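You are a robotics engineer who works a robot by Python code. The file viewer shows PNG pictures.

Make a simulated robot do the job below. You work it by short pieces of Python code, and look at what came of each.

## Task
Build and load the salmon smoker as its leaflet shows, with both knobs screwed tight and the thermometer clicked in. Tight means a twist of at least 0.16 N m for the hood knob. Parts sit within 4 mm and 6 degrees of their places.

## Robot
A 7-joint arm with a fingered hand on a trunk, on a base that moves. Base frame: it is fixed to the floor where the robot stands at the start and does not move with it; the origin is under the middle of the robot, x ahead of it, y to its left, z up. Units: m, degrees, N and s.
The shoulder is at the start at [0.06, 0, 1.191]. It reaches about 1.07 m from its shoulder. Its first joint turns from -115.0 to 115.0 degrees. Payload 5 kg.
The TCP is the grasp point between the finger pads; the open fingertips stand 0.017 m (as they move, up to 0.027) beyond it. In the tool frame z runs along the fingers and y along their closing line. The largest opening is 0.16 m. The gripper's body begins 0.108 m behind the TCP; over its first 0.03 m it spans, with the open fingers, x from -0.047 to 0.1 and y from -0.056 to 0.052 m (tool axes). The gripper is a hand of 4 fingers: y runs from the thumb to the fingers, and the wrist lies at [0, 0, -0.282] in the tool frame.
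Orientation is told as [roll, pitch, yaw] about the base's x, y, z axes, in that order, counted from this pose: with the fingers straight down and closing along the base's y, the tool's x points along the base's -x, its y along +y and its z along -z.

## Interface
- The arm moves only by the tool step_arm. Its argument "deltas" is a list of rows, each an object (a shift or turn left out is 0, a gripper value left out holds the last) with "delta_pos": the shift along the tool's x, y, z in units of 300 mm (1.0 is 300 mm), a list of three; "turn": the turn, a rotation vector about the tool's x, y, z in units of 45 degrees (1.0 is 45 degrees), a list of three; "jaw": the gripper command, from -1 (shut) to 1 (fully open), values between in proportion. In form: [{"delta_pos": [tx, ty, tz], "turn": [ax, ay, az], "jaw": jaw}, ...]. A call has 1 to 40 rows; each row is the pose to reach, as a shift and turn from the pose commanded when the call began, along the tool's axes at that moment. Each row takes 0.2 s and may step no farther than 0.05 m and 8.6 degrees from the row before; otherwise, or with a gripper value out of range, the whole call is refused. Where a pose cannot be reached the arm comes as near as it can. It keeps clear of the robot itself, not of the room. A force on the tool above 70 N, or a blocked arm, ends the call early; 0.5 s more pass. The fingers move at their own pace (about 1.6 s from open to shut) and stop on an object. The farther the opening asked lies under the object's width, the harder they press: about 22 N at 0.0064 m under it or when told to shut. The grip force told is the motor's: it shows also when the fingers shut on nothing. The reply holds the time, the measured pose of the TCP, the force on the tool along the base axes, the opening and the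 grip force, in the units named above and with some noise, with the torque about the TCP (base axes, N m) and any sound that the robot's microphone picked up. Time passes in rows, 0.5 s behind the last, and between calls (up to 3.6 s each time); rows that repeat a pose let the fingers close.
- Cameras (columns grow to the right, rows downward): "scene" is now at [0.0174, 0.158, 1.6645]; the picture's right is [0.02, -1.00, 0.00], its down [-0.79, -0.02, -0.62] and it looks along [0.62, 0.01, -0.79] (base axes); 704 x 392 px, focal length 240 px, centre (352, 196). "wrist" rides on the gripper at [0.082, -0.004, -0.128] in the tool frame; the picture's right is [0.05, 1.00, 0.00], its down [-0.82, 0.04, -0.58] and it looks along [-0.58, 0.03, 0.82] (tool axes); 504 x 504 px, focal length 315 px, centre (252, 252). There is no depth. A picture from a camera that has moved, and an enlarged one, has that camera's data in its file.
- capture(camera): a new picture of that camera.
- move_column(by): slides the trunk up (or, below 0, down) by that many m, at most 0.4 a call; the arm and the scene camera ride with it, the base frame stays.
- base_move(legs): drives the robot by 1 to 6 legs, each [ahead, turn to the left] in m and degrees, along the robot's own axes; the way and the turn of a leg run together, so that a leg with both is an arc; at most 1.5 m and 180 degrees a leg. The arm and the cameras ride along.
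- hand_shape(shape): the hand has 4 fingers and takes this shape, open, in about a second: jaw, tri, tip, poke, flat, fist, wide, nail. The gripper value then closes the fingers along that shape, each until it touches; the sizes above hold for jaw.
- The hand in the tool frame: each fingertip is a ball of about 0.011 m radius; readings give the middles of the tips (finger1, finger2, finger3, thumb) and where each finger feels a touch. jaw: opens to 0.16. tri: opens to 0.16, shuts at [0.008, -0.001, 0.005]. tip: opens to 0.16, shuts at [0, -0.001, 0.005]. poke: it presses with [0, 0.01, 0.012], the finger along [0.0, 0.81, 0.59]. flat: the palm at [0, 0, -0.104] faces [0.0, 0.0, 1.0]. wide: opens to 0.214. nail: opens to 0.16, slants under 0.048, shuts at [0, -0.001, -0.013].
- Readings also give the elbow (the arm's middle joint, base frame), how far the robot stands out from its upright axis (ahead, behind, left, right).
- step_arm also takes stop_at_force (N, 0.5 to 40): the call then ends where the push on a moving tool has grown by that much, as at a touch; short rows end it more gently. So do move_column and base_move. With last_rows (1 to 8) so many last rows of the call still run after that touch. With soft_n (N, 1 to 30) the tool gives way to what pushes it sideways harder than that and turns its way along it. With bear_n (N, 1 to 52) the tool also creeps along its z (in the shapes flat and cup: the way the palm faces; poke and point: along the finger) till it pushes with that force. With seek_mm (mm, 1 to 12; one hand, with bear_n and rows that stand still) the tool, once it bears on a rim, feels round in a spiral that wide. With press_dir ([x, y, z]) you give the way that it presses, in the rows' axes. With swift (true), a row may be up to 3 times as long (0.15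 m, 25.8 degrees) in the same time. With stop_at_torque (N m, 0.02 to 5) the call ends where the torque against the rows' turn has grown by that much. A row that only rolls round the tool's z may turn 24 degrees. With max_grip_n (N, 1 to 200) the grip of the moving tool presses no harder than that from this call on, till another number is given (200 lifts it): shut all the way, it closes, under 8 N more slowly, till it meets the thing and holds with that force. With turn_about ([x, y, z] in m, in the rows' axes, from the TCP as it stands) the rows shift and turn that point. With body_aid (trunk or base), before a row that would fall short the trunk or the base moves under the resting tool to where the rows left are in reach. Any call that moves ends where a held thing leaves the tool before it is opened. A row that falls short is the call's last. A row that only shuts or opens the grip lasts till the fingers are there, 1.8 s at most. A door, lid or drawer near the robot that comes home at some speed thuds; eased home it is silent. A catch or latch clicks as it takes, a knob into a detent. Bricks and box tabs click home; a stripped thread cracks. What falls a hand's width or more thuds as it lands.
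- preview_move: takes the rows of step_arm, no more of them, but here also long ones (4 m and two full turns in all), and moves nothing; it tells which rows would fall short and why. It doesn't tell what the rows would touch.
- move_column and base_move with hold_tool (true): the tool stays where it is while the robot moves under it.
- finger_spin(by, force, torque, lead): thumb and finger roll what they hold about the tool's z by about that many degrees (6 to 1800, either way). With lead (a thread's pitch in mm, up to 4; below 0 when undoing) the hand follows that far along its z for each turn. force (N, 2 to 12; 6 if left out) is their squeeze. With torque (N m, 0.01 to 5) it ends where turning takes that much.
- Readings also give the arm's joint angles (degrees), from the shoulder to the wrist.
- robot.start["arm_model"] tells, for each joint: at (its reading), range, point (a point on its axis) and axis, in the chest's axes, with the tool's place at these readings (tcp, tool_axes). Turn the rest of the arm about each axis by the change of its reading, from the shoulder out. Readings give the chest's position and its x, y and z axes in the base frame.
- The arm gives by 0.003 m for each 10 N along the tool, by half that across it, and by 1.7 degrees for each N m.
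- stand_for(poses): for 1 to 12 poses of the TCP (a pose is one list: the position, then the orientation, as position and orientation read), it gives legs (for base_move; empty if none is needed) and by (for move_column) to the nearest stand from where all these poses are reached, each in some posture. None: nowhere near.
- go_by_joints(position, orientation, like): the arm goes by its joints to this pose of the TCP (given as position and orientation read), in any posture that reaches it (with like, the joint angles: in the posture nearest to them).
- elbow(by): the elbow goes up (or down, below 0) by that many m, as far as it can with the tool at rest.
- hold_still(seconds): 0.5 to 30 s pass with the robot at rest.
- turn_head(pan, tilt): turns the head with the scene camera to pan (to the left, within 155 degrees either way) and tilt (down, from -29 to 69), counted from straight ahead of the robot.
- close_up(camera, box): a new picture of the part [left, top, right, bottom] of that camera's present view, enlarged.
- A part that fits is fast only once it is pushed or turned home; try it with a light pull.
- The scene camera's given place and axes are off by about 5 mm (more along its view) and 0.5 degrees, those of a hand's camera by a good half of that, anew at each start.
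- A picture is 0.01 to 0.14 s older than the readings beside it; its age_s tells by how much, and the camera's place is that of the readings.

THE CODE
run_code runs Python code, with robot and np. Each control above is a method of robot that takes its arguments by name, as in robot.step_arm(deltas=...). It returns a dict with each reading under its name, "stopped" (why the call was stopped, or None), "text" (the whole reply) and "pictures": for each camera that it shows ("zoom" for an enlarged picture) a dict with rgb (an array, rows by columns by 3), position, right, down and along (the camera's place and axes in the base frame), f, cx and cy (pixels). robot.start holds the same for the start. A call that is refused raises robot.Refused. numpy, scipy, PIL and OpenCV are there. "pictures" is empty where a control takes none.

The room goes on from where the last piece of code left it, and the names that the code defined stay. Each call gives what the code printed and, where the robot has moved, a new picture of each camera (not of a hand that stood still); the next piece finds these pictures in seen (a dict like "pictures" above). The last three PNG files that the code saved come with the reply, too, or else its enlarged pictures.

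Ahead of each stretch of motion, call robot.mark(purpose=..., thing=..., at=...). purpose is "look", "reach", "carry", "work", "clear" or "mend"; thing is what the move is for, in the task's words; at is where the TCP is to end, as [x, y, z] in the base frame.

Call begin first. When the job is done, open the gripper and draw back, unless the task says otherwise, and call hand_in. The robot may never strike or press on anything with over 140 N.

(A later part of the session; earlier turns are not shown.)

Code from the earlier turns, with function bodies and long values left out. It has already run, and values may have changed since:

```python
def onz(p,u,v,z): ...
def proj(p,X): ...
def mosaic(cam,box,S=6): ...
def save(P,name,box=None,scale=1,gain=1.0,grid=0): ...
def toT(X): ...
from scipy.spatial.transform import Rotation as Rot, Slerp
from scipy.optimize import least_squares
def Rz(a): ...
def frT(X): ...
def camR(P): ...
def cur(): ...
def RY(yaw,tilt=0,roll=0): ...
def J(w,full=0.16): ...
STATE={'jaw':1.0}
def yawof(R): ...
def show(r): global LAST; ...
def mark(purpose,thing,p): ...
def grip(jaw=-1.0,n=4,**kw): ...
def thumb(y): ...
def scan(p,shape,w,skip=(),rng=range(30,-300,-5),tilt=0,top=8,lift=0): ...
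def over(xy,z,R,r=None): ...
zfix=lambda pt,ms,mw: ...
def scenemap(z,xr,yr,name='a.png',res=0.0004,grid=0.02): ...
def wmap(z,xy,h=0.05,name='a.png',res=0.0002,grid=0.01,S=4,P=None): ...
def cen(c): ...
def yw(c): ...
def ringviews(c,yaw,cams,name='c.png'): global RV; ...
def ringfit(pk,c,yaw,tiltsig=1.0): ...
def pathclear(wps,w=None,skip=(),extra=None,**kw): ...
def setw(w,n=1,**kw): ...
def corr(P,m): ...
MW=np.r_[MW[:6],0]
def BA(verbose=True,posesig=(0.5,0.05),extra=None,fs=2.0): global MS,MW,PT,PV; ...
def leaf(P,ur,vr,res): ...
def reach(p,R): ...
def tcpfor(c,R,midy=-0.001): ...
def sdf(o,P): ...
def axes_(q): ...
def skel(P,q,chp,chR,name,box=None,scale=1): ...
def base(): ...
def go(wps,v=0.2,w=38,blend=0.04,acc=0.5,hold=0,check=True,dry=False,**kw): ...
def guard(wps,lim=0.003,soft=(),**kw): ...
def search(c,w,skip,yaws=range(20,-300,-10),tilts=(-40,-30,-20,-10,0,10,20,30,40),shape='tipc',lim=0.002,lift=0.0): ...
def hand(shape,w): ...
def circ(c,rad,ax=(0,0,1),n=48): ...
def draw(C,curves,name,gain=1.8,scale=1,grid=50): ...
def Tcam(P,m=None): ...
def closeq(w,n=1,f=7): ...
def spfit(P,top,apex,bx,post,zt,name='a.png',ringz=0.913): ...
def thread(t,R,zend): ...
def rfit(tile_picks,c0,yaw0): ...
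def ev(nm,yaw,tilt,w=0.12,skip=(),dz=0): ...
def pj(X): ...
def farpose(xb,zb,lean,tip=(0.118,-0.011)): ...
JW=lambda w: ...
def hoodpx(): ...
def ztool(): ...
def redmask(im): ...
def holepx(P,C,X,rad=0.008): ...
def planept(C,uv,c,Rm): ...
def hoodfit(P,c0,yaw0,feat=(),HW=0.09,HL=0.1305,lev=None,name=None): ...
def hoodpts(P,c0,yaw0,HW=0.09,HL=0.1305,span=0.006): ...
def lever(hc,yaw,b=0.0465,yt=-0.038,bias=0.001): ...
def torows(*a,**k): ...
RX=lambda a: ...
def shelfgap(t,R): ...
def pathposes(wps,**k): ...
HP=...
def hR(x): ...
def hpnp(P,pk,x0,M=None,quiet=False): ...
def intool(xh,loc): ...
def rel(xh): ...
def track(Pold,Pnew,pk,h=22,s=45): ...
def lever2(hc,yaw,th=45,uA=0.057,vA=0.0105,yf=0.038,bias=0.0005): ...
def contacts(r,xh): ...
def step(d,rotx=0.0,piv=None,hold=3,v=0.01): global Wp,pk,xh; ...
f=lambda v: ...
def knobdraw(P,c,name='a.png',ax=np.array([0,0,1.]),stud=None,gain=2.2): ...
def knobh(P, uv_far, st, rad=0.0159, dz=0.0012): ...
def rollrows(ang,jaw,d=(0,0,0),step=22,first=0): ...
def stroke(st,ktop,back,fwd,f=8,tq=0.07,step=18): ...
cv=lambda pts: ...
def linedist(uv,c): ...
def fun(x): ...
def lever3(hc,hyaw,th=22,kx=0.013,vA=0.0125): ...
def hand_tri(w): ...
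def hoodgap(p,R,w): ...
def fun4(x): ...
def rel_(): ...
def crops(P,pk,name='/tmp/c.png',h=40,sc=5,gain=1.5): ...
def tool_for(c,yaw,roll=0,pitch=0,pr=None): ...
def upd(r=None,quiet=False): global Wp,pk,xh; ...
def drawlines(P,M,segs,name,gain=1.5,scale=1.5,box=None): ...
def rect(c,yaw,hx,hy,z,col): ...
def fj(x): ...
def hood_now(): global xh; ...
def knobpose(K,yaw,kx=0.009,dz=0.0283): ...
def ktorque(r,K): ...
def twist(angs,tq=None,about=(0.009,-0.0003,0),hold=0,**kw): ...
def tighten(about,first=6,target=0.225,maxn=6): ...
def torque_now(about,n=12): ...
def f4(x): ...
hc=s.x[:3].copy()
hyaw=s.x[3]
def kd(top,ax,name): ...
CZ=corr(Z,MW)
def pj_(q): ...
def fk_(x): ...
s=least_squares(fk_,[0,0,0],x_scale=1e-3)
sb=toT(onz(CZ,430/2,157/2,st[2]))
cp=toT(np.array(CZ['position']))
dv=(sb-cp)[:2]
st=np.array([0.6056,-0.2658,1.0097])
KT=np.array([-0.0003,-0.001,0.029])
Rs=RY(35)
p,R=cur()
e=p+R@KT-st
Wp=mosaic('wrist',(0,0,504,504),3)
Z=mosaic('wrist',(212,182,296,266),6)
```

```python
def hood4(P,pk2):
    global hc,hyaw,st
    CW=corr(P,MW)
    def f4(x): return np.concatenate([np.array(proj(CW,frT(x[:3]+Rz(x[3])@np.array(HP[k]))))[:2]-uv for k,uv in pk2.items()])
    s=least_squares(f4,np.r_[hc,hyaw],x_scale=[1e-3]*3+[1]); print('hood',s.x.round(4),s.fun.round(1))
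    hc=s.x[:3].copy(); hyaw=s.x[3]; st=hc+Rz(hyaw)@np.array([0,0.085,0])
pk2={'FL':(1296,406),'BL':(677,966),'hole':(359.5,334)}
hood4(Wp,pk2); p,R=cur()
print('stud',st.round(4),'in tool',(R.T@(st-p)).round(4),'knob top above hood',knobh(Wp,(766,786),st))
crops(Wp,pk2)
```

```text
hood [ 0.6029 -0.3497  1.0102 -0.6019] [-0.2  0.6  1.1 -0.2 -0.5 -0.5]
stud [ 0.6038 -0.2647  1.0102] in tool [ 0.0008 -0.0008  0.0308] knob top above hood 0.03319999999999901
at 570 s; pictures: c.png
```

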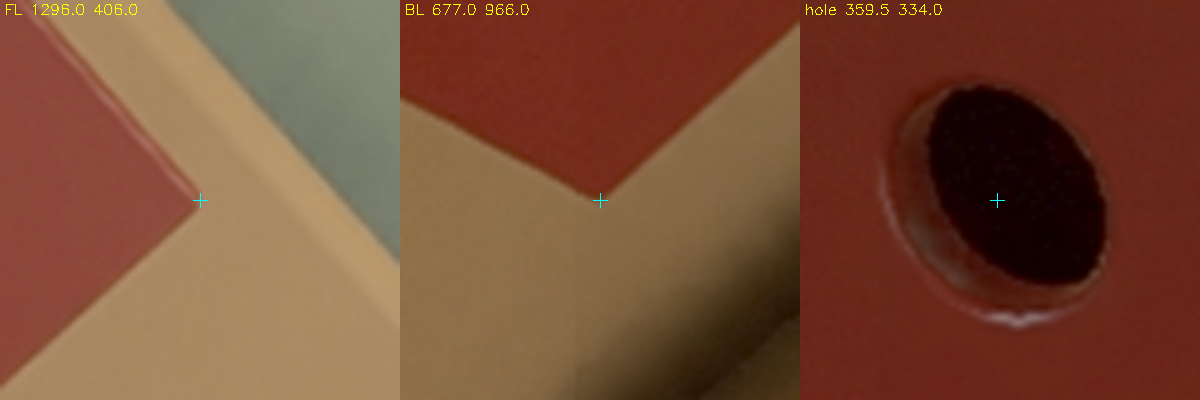

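```python
mark('work','left hood knob',st+[0,0,0.029])
rows=rollrows(335,J(0.02),step=18)
print(robot.preview_move(deltas=rows)['text'][:100])
y0=yawof(cur()[1])
try:
    r=robot.step_arm(deltas=rows,bear_n=2.5,stop_at_torque=0.08,turn_about=[0.0006,-0.0005,0])
except robot.Refused as e:
    print('refused',e); r=robot.step_arm(deltas=rows,bear_n=2.5,stop_at_torque=0.08)
STATE['aim']=None; show(r); print('turned',round((y0-yawof(cur()[1]))%360,1),r['fingertips'])
Wp=mosaic('wrist',(0,0,504,504),3); save(Wp,'/tmp/w.png',gain=1.4)
```

```text
every row is in reach
fingertips at the last pose, as now bent (base frame): [[0.557, 0.043, 1.037],
T pos [ 0.6047 -0.2657  1.0391] yaw 60.05 z axis [ 0.0008  0.0012 -1.    ] | F [-0.5  2.6  2.4] Tq [0.04 0.03 0.03] w 0.0263 gf 9.9 | q [-56.1, 32.5, -72.2, 118.9, 19.8, 66.3, 153.9] stopped None
    ['touch: [-, [-0.0001, 0.0149, 0.0076], -, [0.0002, -0.0152, 0.0052]]', "joints allow a turn about the tool's z of: [100.0, -360.0]"]
turned 335.4 [[0.0298, 0.1009, 0.003], [-0.0002, 0.0232, 0.0056], [-0.0296, 0.0947, 0.0045], [0.0001, -0.0252, 0.0044]]
at 575 s; pictures: scene, wrist, w.png
```

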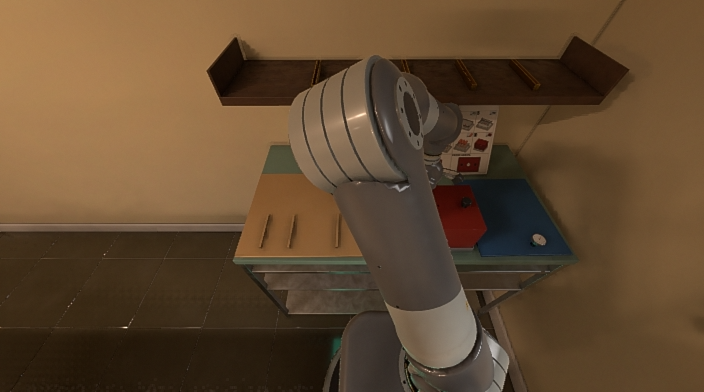

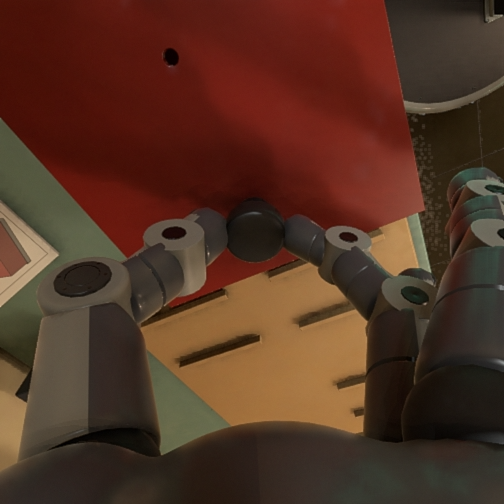

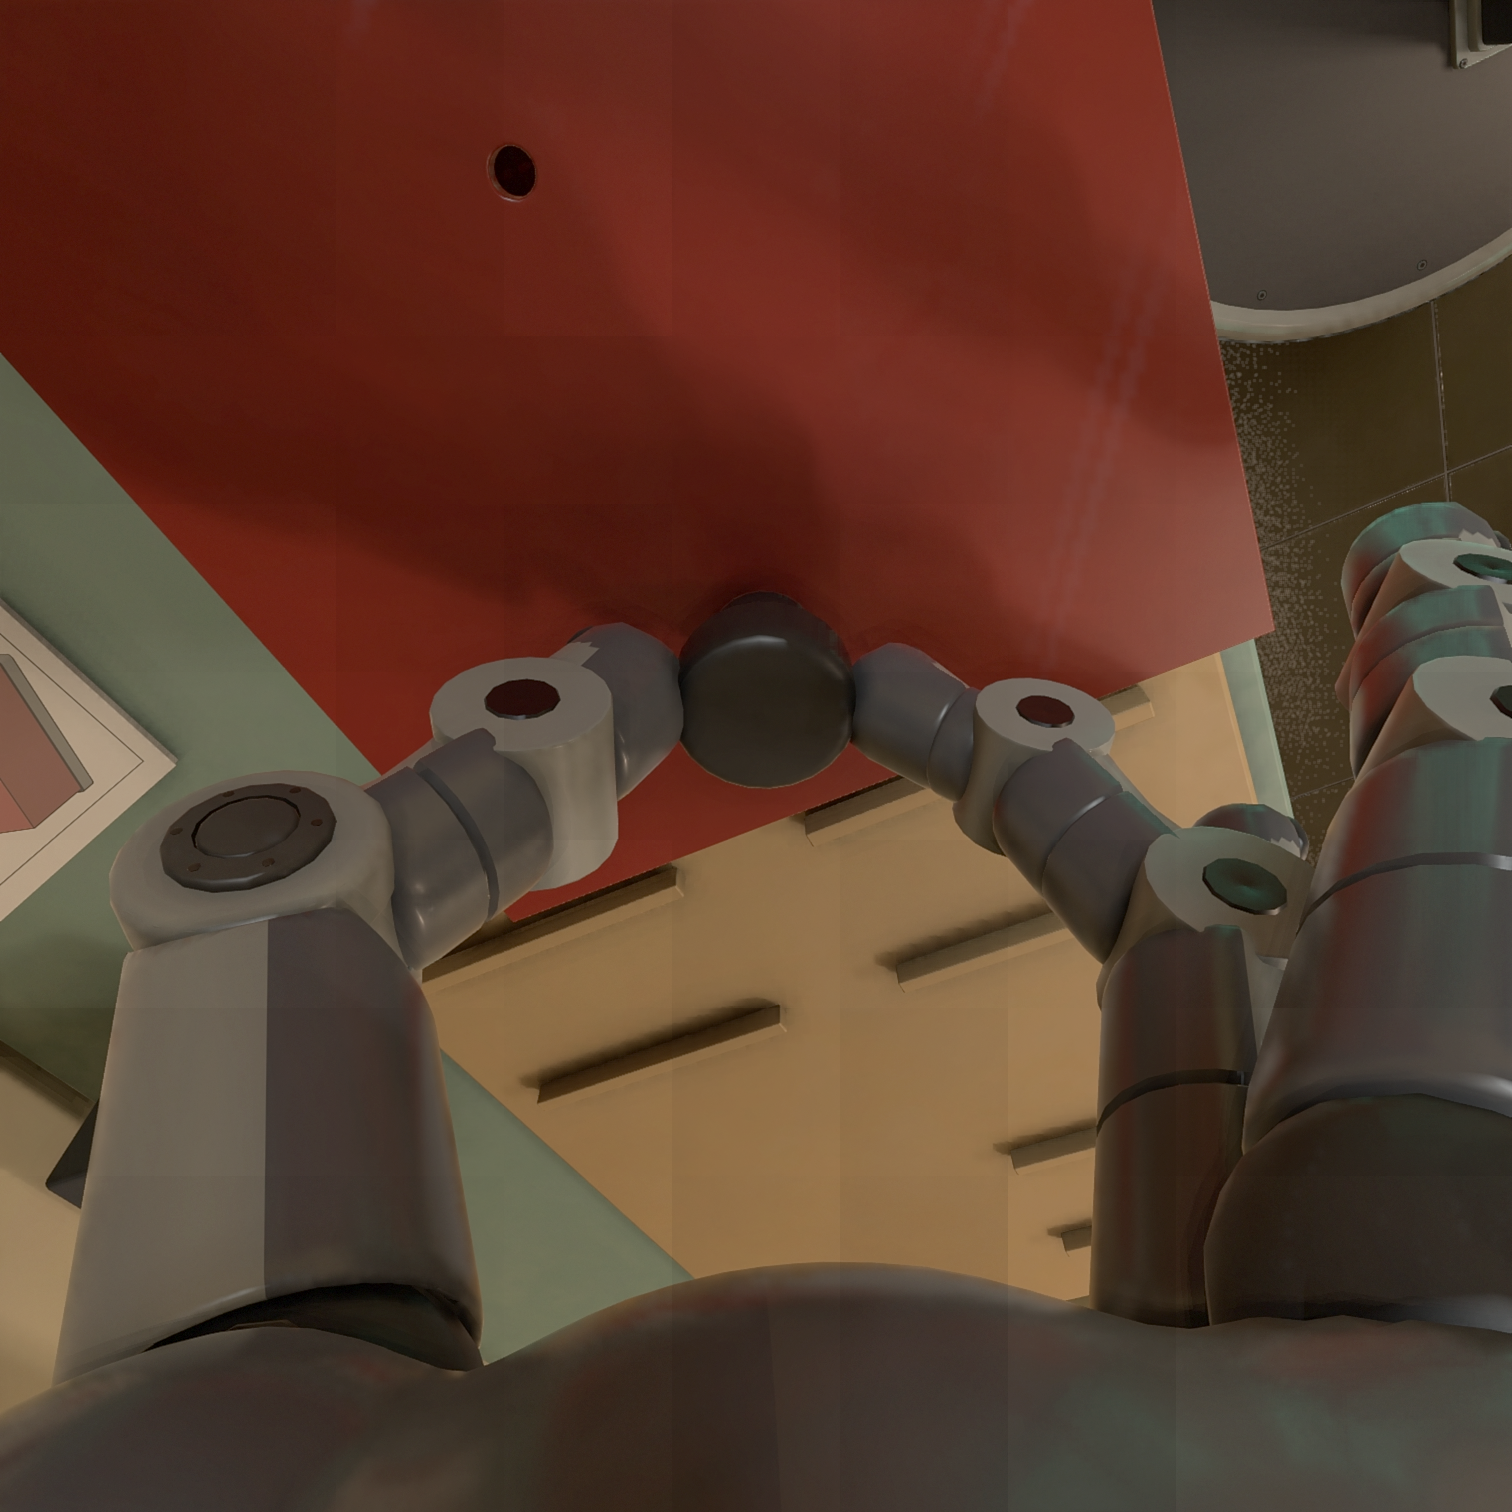

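```python
hood4(Wp,{'FL':(1274,630),'BL':(513,921),'hole':(512,172.5)}); p,R=cur()
kh=knobh(Wp,(767,788),st); print('stud in tool',(R.T@(st-p)).round(4),'knob top',kh)
TURN=335
def stroke2(kh,back,fwd,f=9,tq=0.08,step=18,about=(0.0003,-0.0007,0)):
    global TURN
    p,R=cur(); Re=R@Rot.from_euler('z',-back,degrees=True).as_matrix()
    tgt=st+[0,0,kh-0.0012]-Re@np.array([0,-0.0008,0]); d=R.T@(tgt-p)
    if back:
        rows=[{'delta_pos':[0,0,0],'turn':[0,0,0],'jaw':J(0.044)}]+rollrows(-back,J(0.044),d,first=1,step=23)
        assert 'every row' in robot.preview_move(deltas=rows)['text']
        r=robot.step_arm(deltas=rows); STATE['jaw']=J(0.044); STATE['aim']=None; show(r)
        r=grip(J(0.02),n=1,max_grip_n=f); print(r.get('touch'))
    y0=yawof(cur()[1]); rows=rollrows(fwd,J(0.02),step=step)
    assert 'every row' in robot.preview_move(deltas=rows)['text']
    r=robot.step_arm(deltas=rows,stop_at_torque=tq,turn_about=list(about)); STATE['aim']=None; show(r)
    t=(y0-yawof(cur()[1]))%360; TURN+=t; print('turned',round(t,1),'total',round(TURN),'stopped',r['stopped'],'torque',r['ft_torque'])
    return r
r=stroke2(kh,325,325)
Wp=mosaic('wrist',(0,0,504,504),3); save(Wp,'/tmp/w.png',gain=1.4)
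```

```text
hood [ 0.6039 -0.3515  1.0096 -0.7269] [-0.7  0.6  1.2  0.5 -0.2 -0.7]
stud in tool [ 0.0006 -0.0007  0.0296] knob top 0.032499999999999085
T pos [ 0.6052 -0.2641  1.0403] yaw 25.36 z axis [ 0.0004  0.0052 -1.    ] | F [0.2 0.2 0. ] Tq [-0.02  0.01  0.01] w 0.0438 gf 0.0 | q [-3.3, 13.8, -7.2, 118.8, -12.2, 55.4, -137.1] stopped None
    ["joints allow a turn about the tool's z of: [360.0, -40.0]"]
T pos [ 0.6056 -0.2641  1.0405] yaw 25.08 z axis [ 0.0001  0.0045 -1.    ] | F [-0.8  1.5  0. ] Tq [ 0.02 -0.02  0.03] w 0.0263 gf 9.3 | q [-3.4, 13.8, -7.3, 118.8, -12.2, 55.4, -136.9] stopped None
    ['mean force: [-0.19, 0.56, 0.02]', 'touch: [-, [-0.0001, 0.0157, 0.0071], -, [0.0004, -0.0152, 0.004]]', "joints allow a turn about the tool's z of: [360.0, -40.0]"]
[[0.0297, 0.1082, -0.0019], [-0.0001, 0.0243, 0.0051], [-0.0306, 0.1089, -0.0018], [-0.0003, -0.0243, 0.0047]]
[None, [-0.0001, 0.0157, 0.0071], None, [0.0004, -0.0152, 0.004]]
T pos [ 0.6053 -0.2637  1.0404] yaw 59.95 z axis [ 0.0035  0.0027 -1.    ] | F [-0.5  2.4 -0.1] Tq [0.01 0.   0.05] w 0.0249 gf 9.1 | q [-56.0, 31.6, -71.7, 119.0, 19.2, 65.6, 155.0] stopped None
    ['touch: [-, [-0.0002, 0.0146, 0.007], -, [-0.0004, -0.0147, 0.0053]]', "joints allow a turn about the tool's z of: [100.0, -360.0]"]
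turned 325.1 total 660 stopped None torque [0.01, 0.01, 0.05]
at 586 s; pictures: scene, wrist, w.png
```

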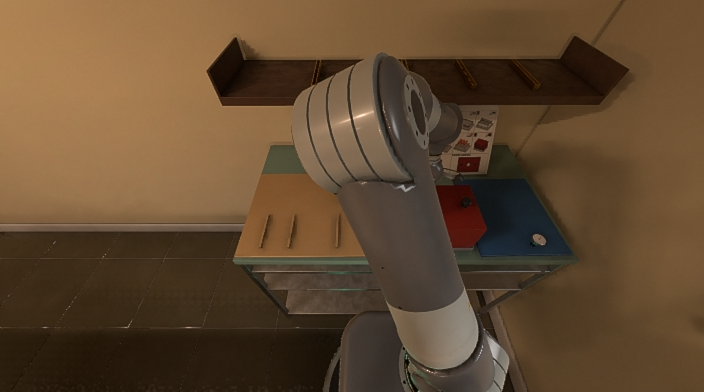

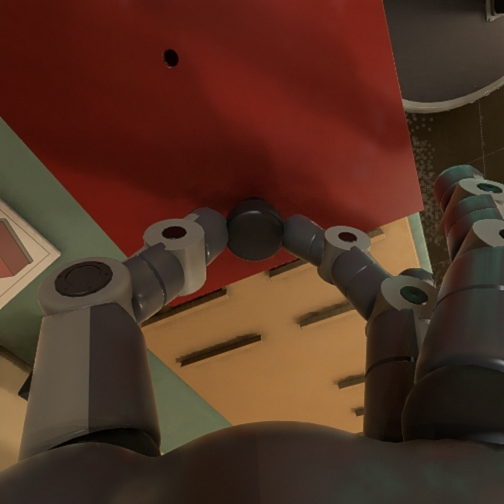

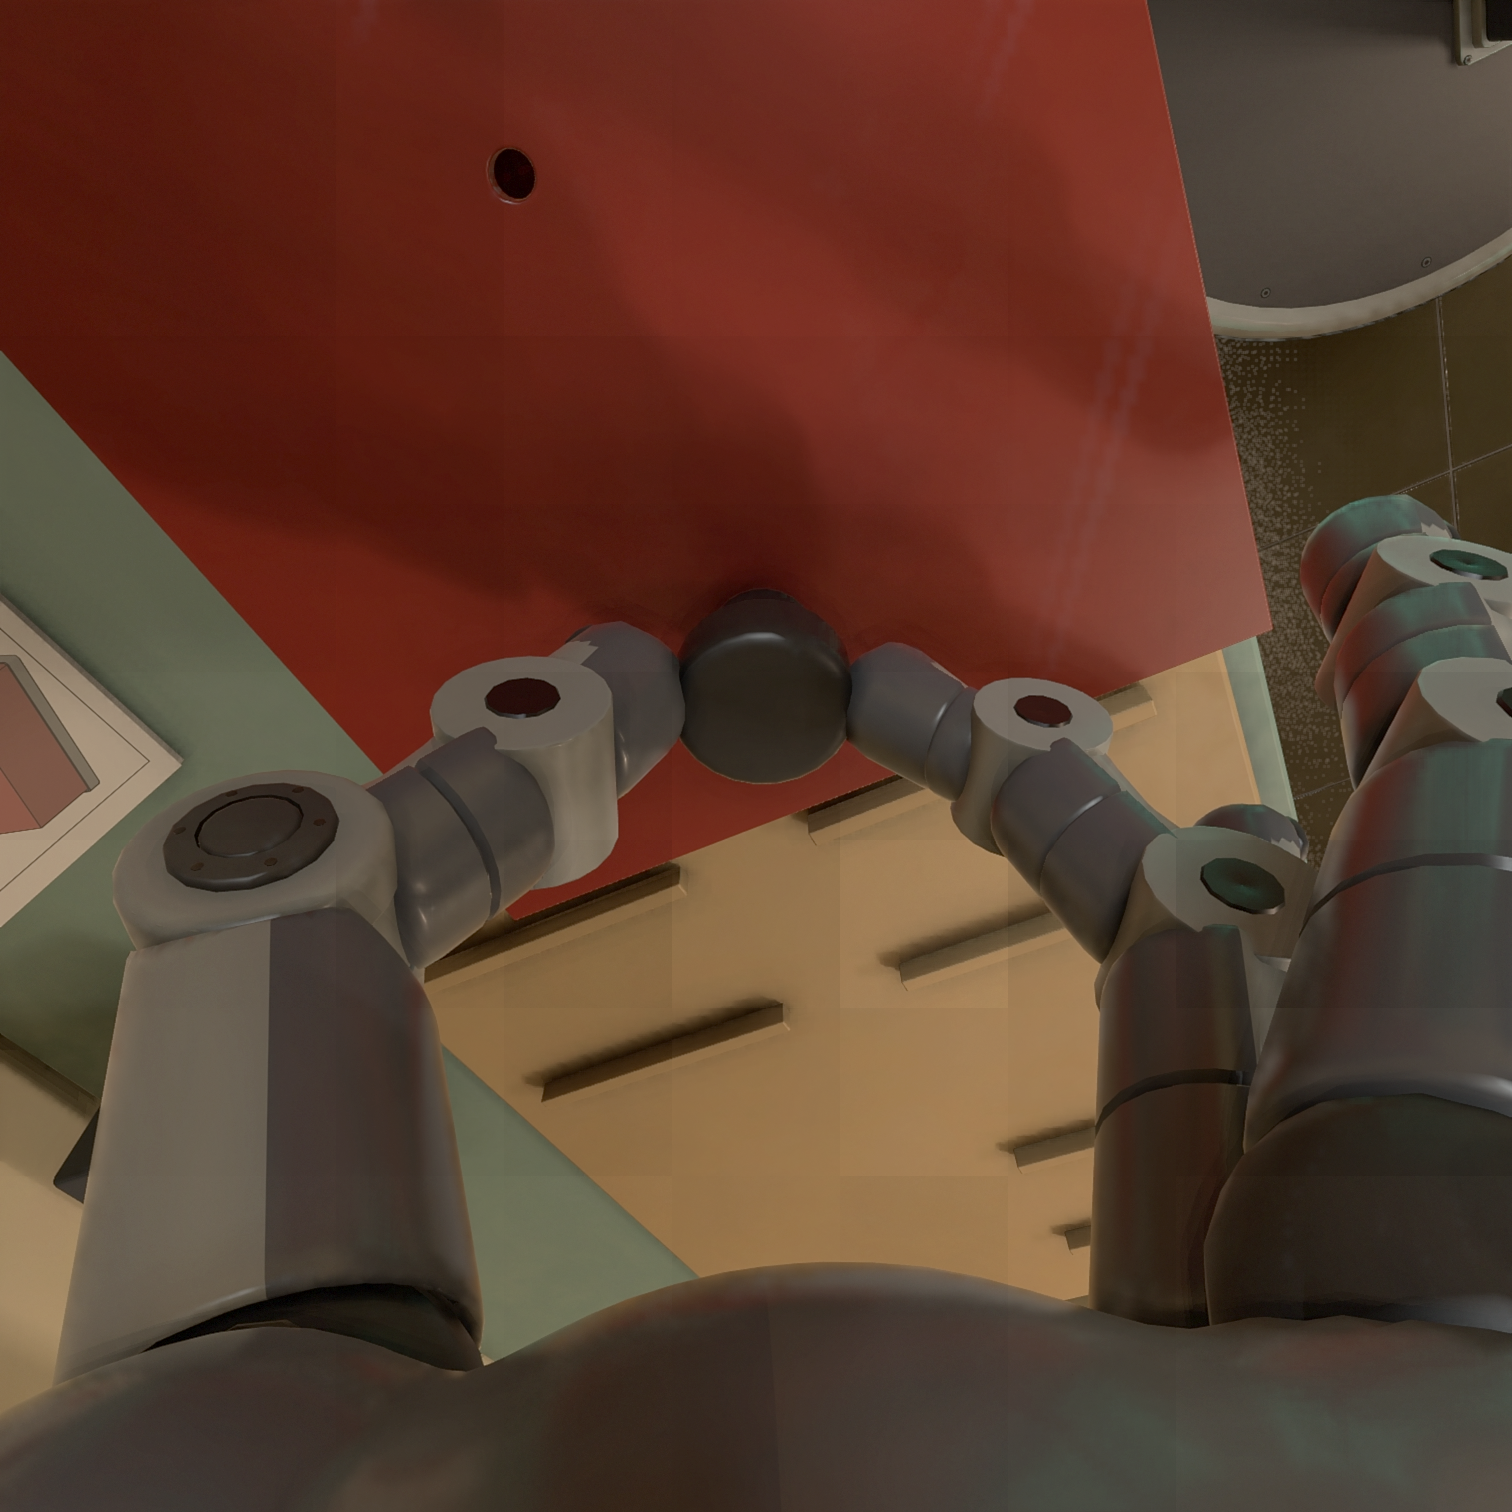

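```python
pk3={'FL':(1272,628),'BL':(514,920),'hole':(511.5,175.5),'far':(766,784)}
def meas():
    global kh
    hood4(Wp,{k:v for k,v in pk3.items() if k!='far'}); p,R=cur(); kh=knobh(Wp,pk3['far'],st); print('stud in tool',(R.T@(st-p)).round(4),'knob top',round(kh,4))
meas()
for i in range(2):
    r=stroke2(kh,325,325)
    if r['stopped']: break
    Wn=mosaic('wrist',(0,0,504,504),3); pk3=track(Wp,Wn,pk3,h=30,s=25); Wp=Wn; meas()
crops(Wp,pk3)
```

```text
hood [ 0.6049 -0.3493  1.0101 -0.6634] [-0.6  1.3  1.8 -0.2 -0.7 -0.8]
stud in tool [ 0.0003 -0.0008  0.0303] knob top 0.0315
T pos [ 0.6056 -0.2664  1.0409] yaw 25.52 z axis [ 0.003  -0.0026 -1.    ] | F [ 0.2  0.9 -0.3] Tq [-0.    0.04 -0.01] w 0.043 gf 0.0 | q [-3.0, 13.7, -6.8, 119.0, -12.7, 55.2, -136.6] stopped None
    ["joints allow a turn about the tool's z of: [360.0, -40.0]"]
T pos [ 0.6054 -0.2659  1.0407] yaw 25.40 z axis [ 0.0024 -0.0012 -1.    ] | F [-0.5  0.9 -0.3] Tq [ 0.02  0.02 -0.01] w 0.0256 gf 8.9 | q [-3.0, 13.8, -6.8, 118.9, -12.6, 55.2, -136.6] stopped None
    ['mean force: [-0.55, 0.09, -0.01]', 'touch: [-, [-0.0005, 0.0166, 0.0067], -, [-0.0005, -0.0146, 0.0051]]', "joints allow a turn about the tool's z of: [360.0, -40.0]"]
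[[0.0303, 0.1126, -0.0051], [0.0003, 0.0243, 0.0061], [-0.0304, 0.1122, -0.0046], [-0.0001, -0.0253, 0.004]]
[None, [-0.0005, 0.0166, 0.0067], None, [-0.0005, -0.0146, 0.0051]]
T pos [ 0.6052 -0.2661  1.0395] yaw 59.79 z axis [ 0.0007 -0.0015 -1.    ] | F [ 0.7 -0.4  0.2] Tq [0.01 0.01 0.02] w 0.0255 gf 9.5 | q [-55.6, 31.7, -71.3, 118.9, 19.0, 65.6, 155.3] stopped None
    ['touch: [-, [-0.0005, 0.0143, 0.0074], -, [0.0, -0.016, 0.0054]]', "joints allow a turn about the tool's z of: [100.0, -360.0]"]
turned 325.6 total 986 stopped None torque [0.0, 0.01, 0.02]
FL 0.88 [0 2]; BL 0.92 [-6  7]; hole 0.98 [-3.  1.]; far 0.99 [-3  0]; 
hood [ 0.6049 -0.3521  1.0106 -0.9021] [-0.5  3.3  3.8 -1.9 -2.  -1.3]
stud in tool [ 0.0003 -0.0013  0.0289] knob top 0.0302
T pos [ 0.6067 -0.266   1.0403] yaw 25.57 z axis [-0.0027  0.0002 -1.    ] | F [ 0.3  0.3 -0.2] Tq [0.02 0.03 0.02] w 0.0429 gf 0.0 | q [-2.7, 13.9, -6.5, 118.6, -12.7, 55.6, -137.0] stopped None
    ["joints allow a turn about the tool's z of: [360.0, -40.0]"]
T pos [ 0.6054 -0.265   1.0404] yaw 25.18 z axis [-0.0051  0.0017 -1.    ] | F [-0.   1.2 -0.6] Tq [ 0.05  0.01 -0.01] w 0.027 gf 9.2 | q [-2.7, 14.0, -6.6, 118.7, -12.6, 55.6, -136.8] stopped None
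    ['mean force: [-0.63, 0.5, 0.2]', 'touch: [-, [-0.0003, 0.0151, 0.0066], -, [-0.001, -0.0145, 0.0051]]', "joints allow a turn about the tool's z of: [360.0, -40.0]"]
[[0.0301, 0.1116, -0.0046], [0.0003, 0.0234, 0.0064], [-0.03, 0.1107, -0.0036], [-0.0003, -0.0244, 0.0025]]
[None, [-0.0003, 0.0151, 0.0066], None, [-0.001, -0.0145, 0.0051]]
T pos [ 0.605  -0.265   1.0397] yaw 59.89 z axis [-0.0019 -0.0004 -1.    ] | F [-0.4 -2.3  0.1] Tq [-0.03  0.04  0.02] w 0.0266 gf 9.3 | q [-55.6, 31.2, -71.1, 118.9, 18.3, 65.4, 155.7] stopped None
    ['touch: [-, [0.0004, 0.0142, 0.0069], -, [0.0, -0.0159, 0.0058]]', "joints allow a turn about the tool's z of: [100.0, -360.0]"]
turned 325.3 total 1311 stopped None torque [-0.05, 0.02, 0.02]
FL 0.92 [-4  0]; BL 0.98 [ 0 -1]; hole 0.99 [0. 1.]; far 0.98 [ 0 -5]; 
hood [ 0.605  -0.3507  1.0101 -0.8668] [-0.2  2.8  3.  -1.8 -1.7 -1. ]
stud in tool [-0.     -0.0015  0.0296] knob top 0.029
at 607 s; pictures: scene, wrist, c.png
```

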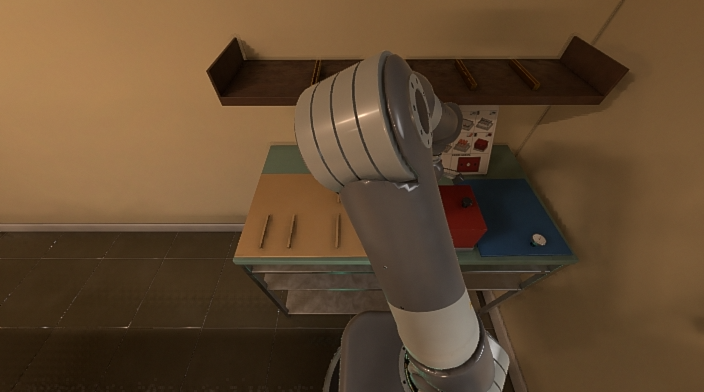

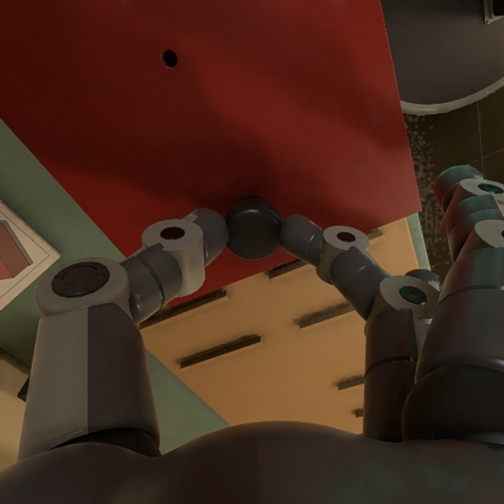

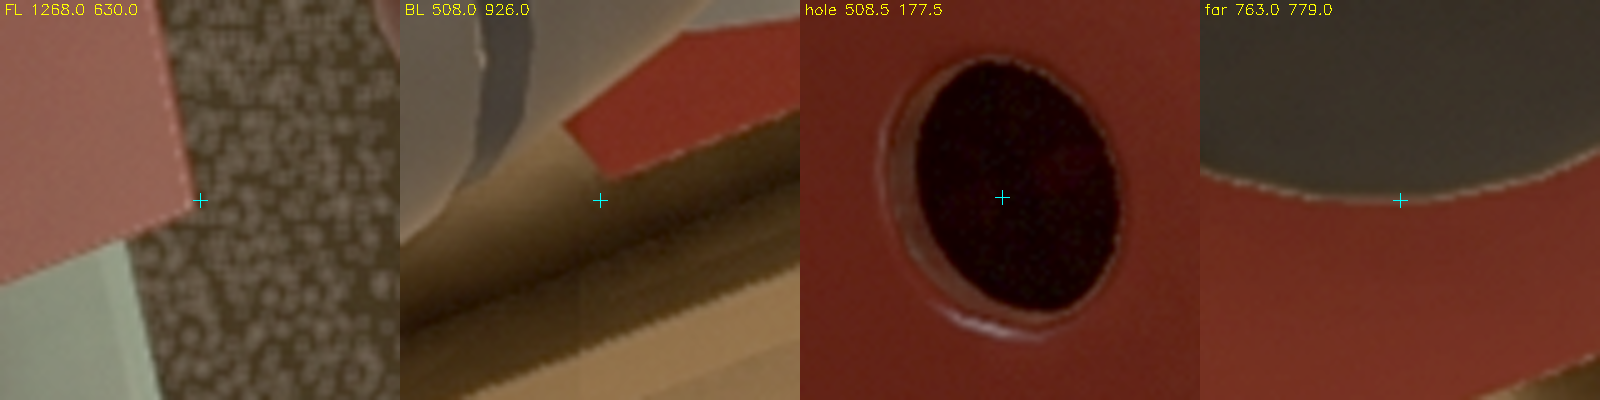

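```python
pk3={'FL':(1267,631.5),'BL':(509.5,922.5),'hole':(508.5,177.5),'far':(761,780)}; meas()
AB=np.array([0.009,-0.0005,0])
def stroke3(back,fwd,f=12,tq=0.11,step=11,w=0.054):
    global TURN
    p,R=cur(); d=R.T@(st+[0,0,0.0285]-p)-AB
    rows=[{'delta_pos':[0,0,0],'turn':[0,0,0],'jaw':J(max(w,0.0))}]*(1 if STATE['jaw']<0 else 0)+rollrows(-back,J(w),d,first=1,step=23)
    r=robot.step_arm(deltas=rows,turn_about=[float(x) for x in AB]); STATE['jaw']=J(w); STATE['aim']=None; show(r)
    r=grip(-1.0,n=1,max_grip_n=f); print(r.get('touch'))
    y0=yawof(cur()[1]); rows=rollrows(fwd,-1.0,step=step)
    assert 'every row' in robot.preview_move(deltas=rows)['text']
    r=robot.step_arm(deltas=rows,stop_at_torque=tq,turn_about=[0.009,0.0,0]); STATE['aim']=None; show(r)
    t=(y0-yawof(cur()[1]))%360; TURN+=t; print('turned',round(t,1),'total',round(TURN),'stopped',r['stopped'],'torque',r['ft_torque'],r['fingertips'])
    return r
r=robot.hand_shape(shape='tri'); STATE.update(shape='tri',jaw=1.0,full=0.16,aim=None); show(r)
r=stroke3(325,320)
Wp=mosaic('wrist',(0,0,504,504),3); save(Wp,'/tmp/w.png',gain=1.4)
```

```text
hood [ 0.605  -0.3506  1.0096 -0.9305] [-0.8  0.9  1.6  0.2 -0.4 -0.9]
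stud in tool [-0.0001 -0.0015  0.0301] knob top 0.0297
T pos [ 0.6058 -0.2656  1.0403] yaw 60.13 z axis [ 0.0002  0.0014 -1.    ] | F [ 0.9 -1.  -0.3] Tq [ 0.01 -0.02  0.01] w 0.1593 gf 0.0 | q [-55.3, 31.2, -70.9, 118.8, 18.4, 65.5, 155.5] stopped None
Traceback (most recent call last):
  File "code242", line 15, in <module>
    r=stroke3(325,320)
  File "code242", line 7, in stroke3
    r=robot.step_arm(deltas=rows,turn_about=[float(x) for x in AB]); STATE['jaw']=J(w); STATE['aim']=None; show(r)
Refused: row 3 steps farther than a row can; nothing moved
at 608 s; pictures: scene, wrist
```

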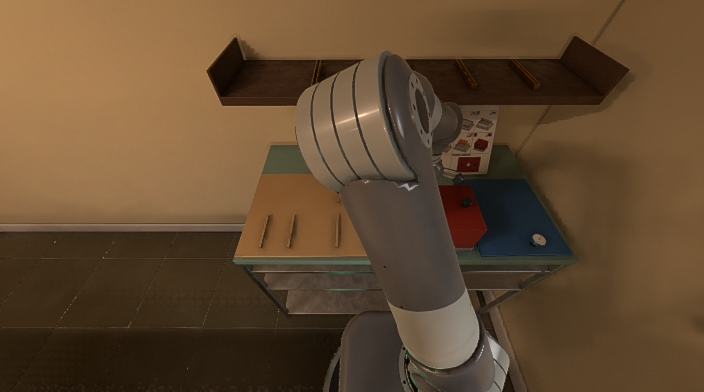

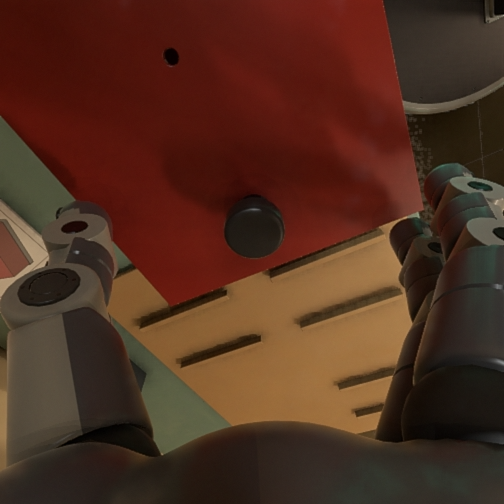

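```python
def stroke3(back,fwd,f=12,tq=0.11,step=11):
    global TURN
    p,R=cur(); Re=R@Rot.from_euler('z',-back,degrees=True).as_matrix()
    d=R.T@(st+[0,0,0.0285]-Re@AB-p)
    rows=rollrows(-back,J(0.07),d,first=1,step=23)
    if STATE['jaw']<0: rows=[{'delta_pos':[0,0,0],'turn':[0,0,0],'jaw':J(0.07)}]+rows
    for q in rows[-3:]: q['jaw']=J(0.05)
    assert 'every row' in robot.preview_move(deltas=rows)['text']
    r=robot.step_arm(deltas=rows); STATE['jaw']=J(0.05); STATE['aim']=None; show(r)
    p,R=cur(); print('stud in tool',(R.T@(st-p)).round(4))
    r=grip(-1.0,n=1,max_grip_n=f); print(r.get('touch'))
    y0=yawof(cur()[1]); rows=rollrows(fwd,-1.0,step=step)
    assert 'every row' in robot.preview_move(deltas=rows)['text']
    r=robot.step_arm(deltas=rows,stop_at_torque=tq,turn_about=[0.009,0.0,0]); STATE['aim']=None; show(r)
    t=(y0-yawof(cur()[1]))%360; TURN+=t; print('turned',round(t,1),'total',round(TURN),'stopped',r['stopped'],'torque',r['ft_torque'],r['fingertips'])
    return r
r=stroke3(325,320)
Wp=mosaic('wrist',(0,0,504,504),3); save(Wp,'/tmp/w.png',gain=1.4)
```

```text
T pos [ 0.6139 -0.2613  1.038 ] yaw 25.39 z axis [ 0.0028  0.0002 -1.    ] | F [ 0.   0.8 -0.2] Tq [ 0.07 -0.03 -0.01] w 0.0502 gf 0.1 | q [-1.2, 14.9, -4.2, 117.6, -13.2, 55.2, -135.6] stopped None
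    ["joints allow a turn about the tool's z of: [360.0, -40.0]"]
stud in tool [ 0.0088 -0.0007  0.0284]
T pos [ 0.6144 -0.2624  1.0382] yaw 25.17 z axis [ 0.0032 -0.     -1.    ] | F [-0.1  0.5 -0.1] Tq [ 0.05  0.01 -0.01] w 0.0199 gf 0.7 | q [-1.2, 14.9, -4.2, 117.6, -13.2, 55.2, -135.3] stopped None
    ['mean force: [0.01, 0.08, -0.01]', 'touch: [[0.0233, 0.0073, 0.0082], -, -, -]', "joints allow a turn about the tool's z of: [360.0, -40.0]"]
[[0.0304, 0.0129, 0.0063], [-0.0002, 0.0235, 0.0063], [-0.0299, 0.1204, -0.0116], [-0.0006, -0.0256, 0.0041]]
[[0.0233, 0.0073, 0.0082], None, None, None]
T pos [ 0.6026 -0.2748  1.0388] yaw -111.18 z axis [ 0.0031 -0.0038 -1.    ] | F [-0.5  1.5 -0.2] Tq [-0.03 -0.03 -0.17] w 0.0177 gf 11.9 | q [-17.7, 14.8, -24.4, 119.5, -6.4, 55.0, -6.6] stopped stopped in row 15: the torque grew by the amount asked; the commanded pose is now the measured one
    ['touch: [[0.023, 0.0064, 0.0074], [0.0028, 0.0152, 0.0067], -, [0.0032, -0.0123, 0.005]]', "joints allow a turn about the tool's z of: [290.0, -180.0]", 'stopped in row 15: the torque grew by the amount asked; the commanded pose is now the measured one']
turned 136.3 total 1447 stopped stopped in row 15: the torque grew by the amount asked; the commanded pose is now the measured one torque [-0.01, -0.04, -0.17] [[0.0304, 0.0104, 0.0053], [-0.0002, 0.0234, 0.006], [-0.0302, 0.0942, 0.0046], [0.0005, -0.0231, 0.0042]]
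at 617 s; pictures: scene, wrist, w.png
```

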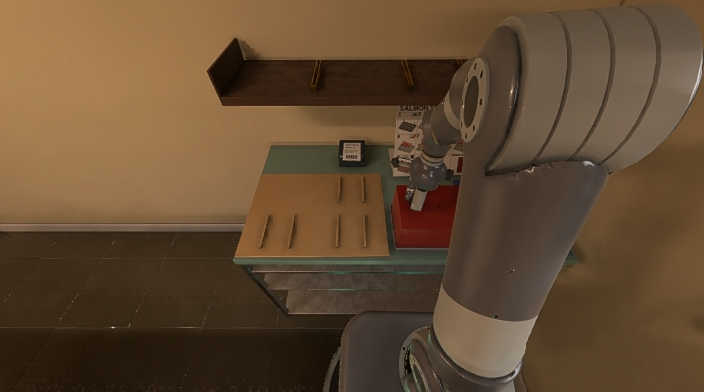

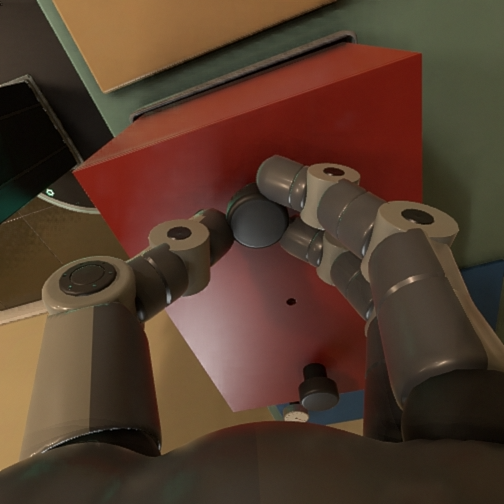

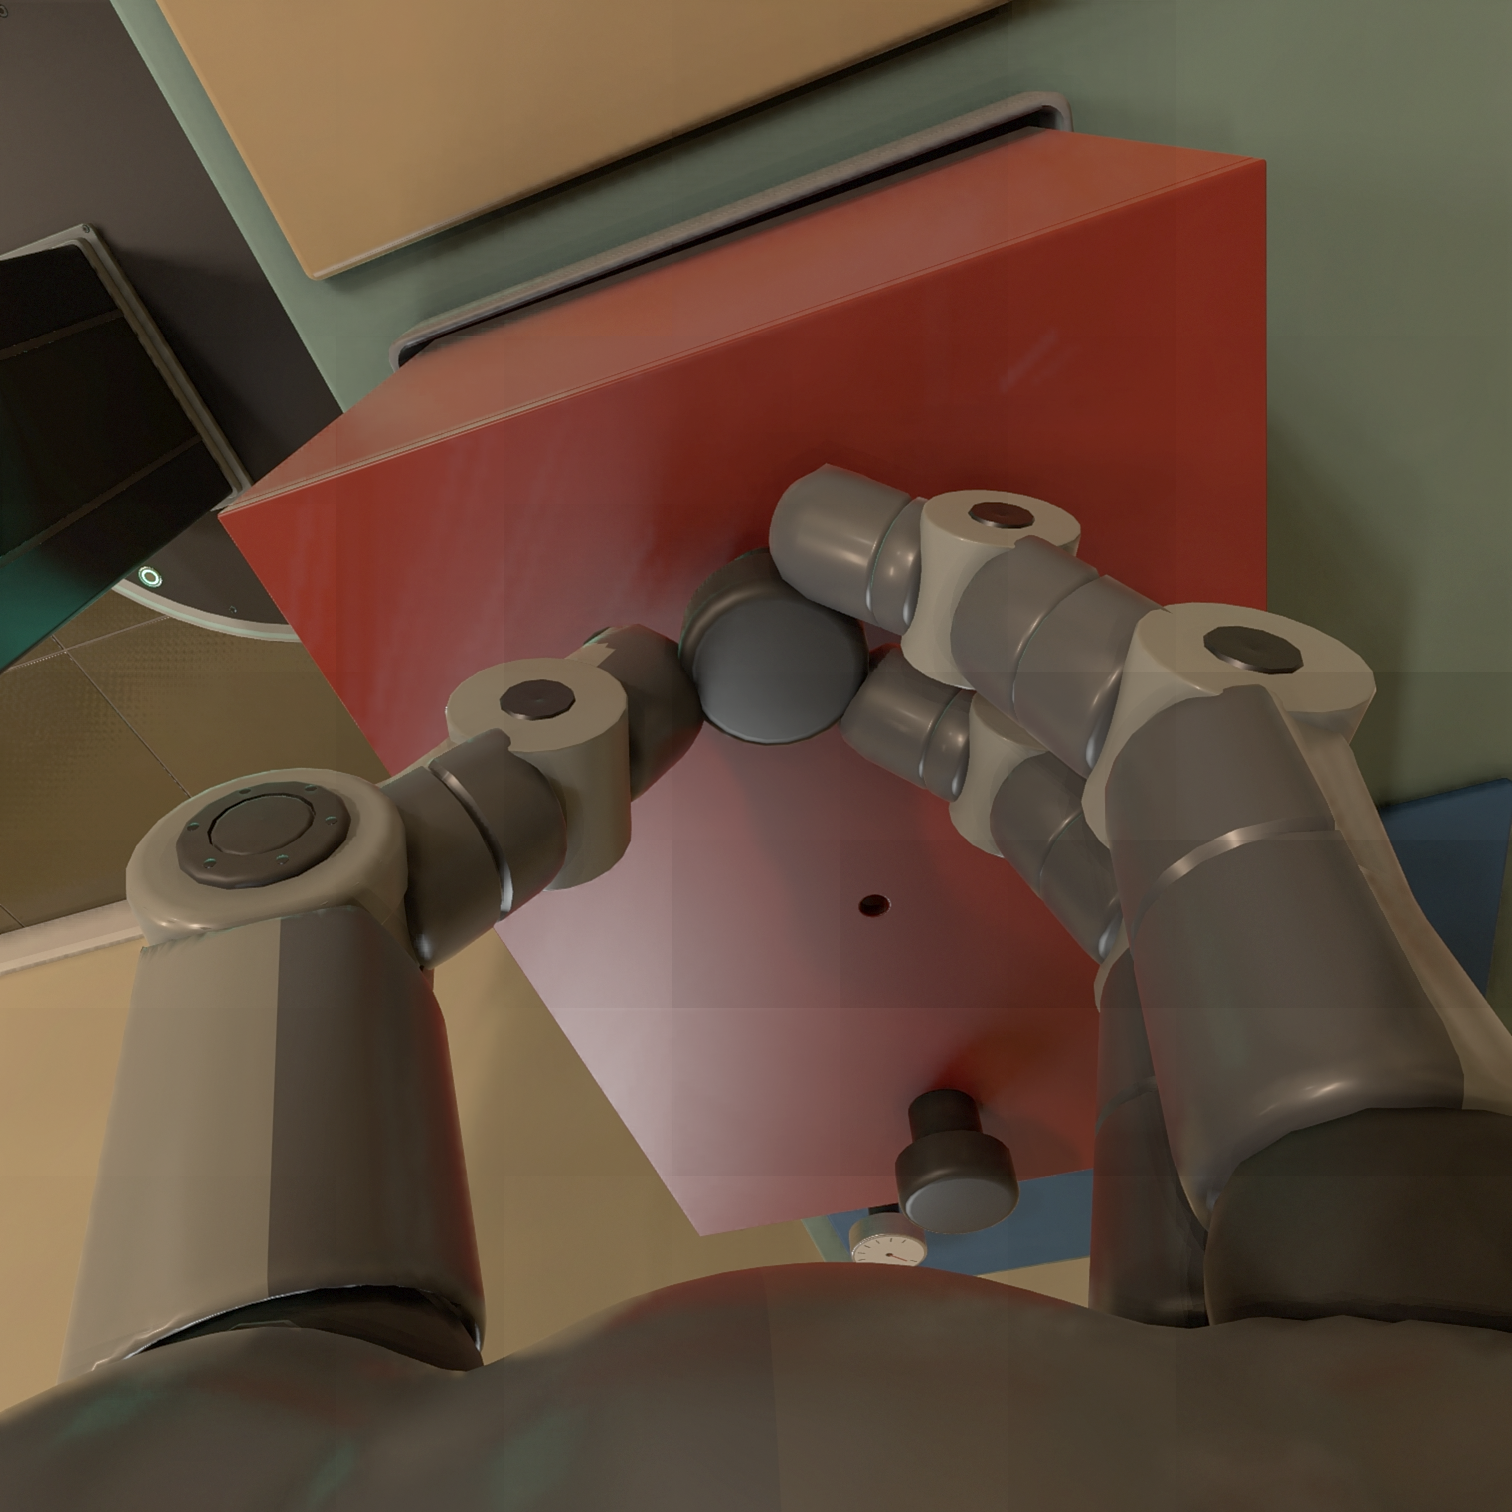

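```python
r=tighten((0.009,0.0,0),first=7,target=0.235)
r=robot.hold_still(seconds=0.5); p,R=cur(); print(r['ft_torque'],ktorque(r,p+R@np.array([0.009,0,0])))
Wp=mosaic('wrist',(0,0,504,504),3); save(Wp,'/tmp/w.png',gain=1.4)
```

```text
T pos [ 0.6015 -0.2731  1.0378] yaw -117.66 z axis [ 0.0027 -0.0058 -1.    ] | F [-1.1  1.   0.2] Tq [-0.02 -0.02  0.25] w 0.0171 gf 21.5 | q [-18.9, 14.8, -25.5, 119.7, -6.3, 54.9, -0.1] stopped None
    ['mean force: [-1.36, -0.81, 0.07]', 'touch: [[0.0232, 0.0043, 0.0069], [0.0026, 0.0152, 0.0066], -, [0.0025, -0.0131, 0.004]]', "joints allow a turn about the tool's z of: [280.0, -180.0]"]
turned 6.5 torque about knob (0.237, array([-1.6, -0. ,  0.1])) [[0.0299, 0.0068, 0.0049], [0.0005, 0.022, 0.0057], [-0.0302, 0.0942, 0.0046], [0.0, -0.0219, 0.0032]]
[(7, 0.237)]
[-0.03, -0.04, 0.21] (0.201, array([-1.2, -0.1,  0.1]))
at 619 s; pictures: scene, wrist, w.png
```

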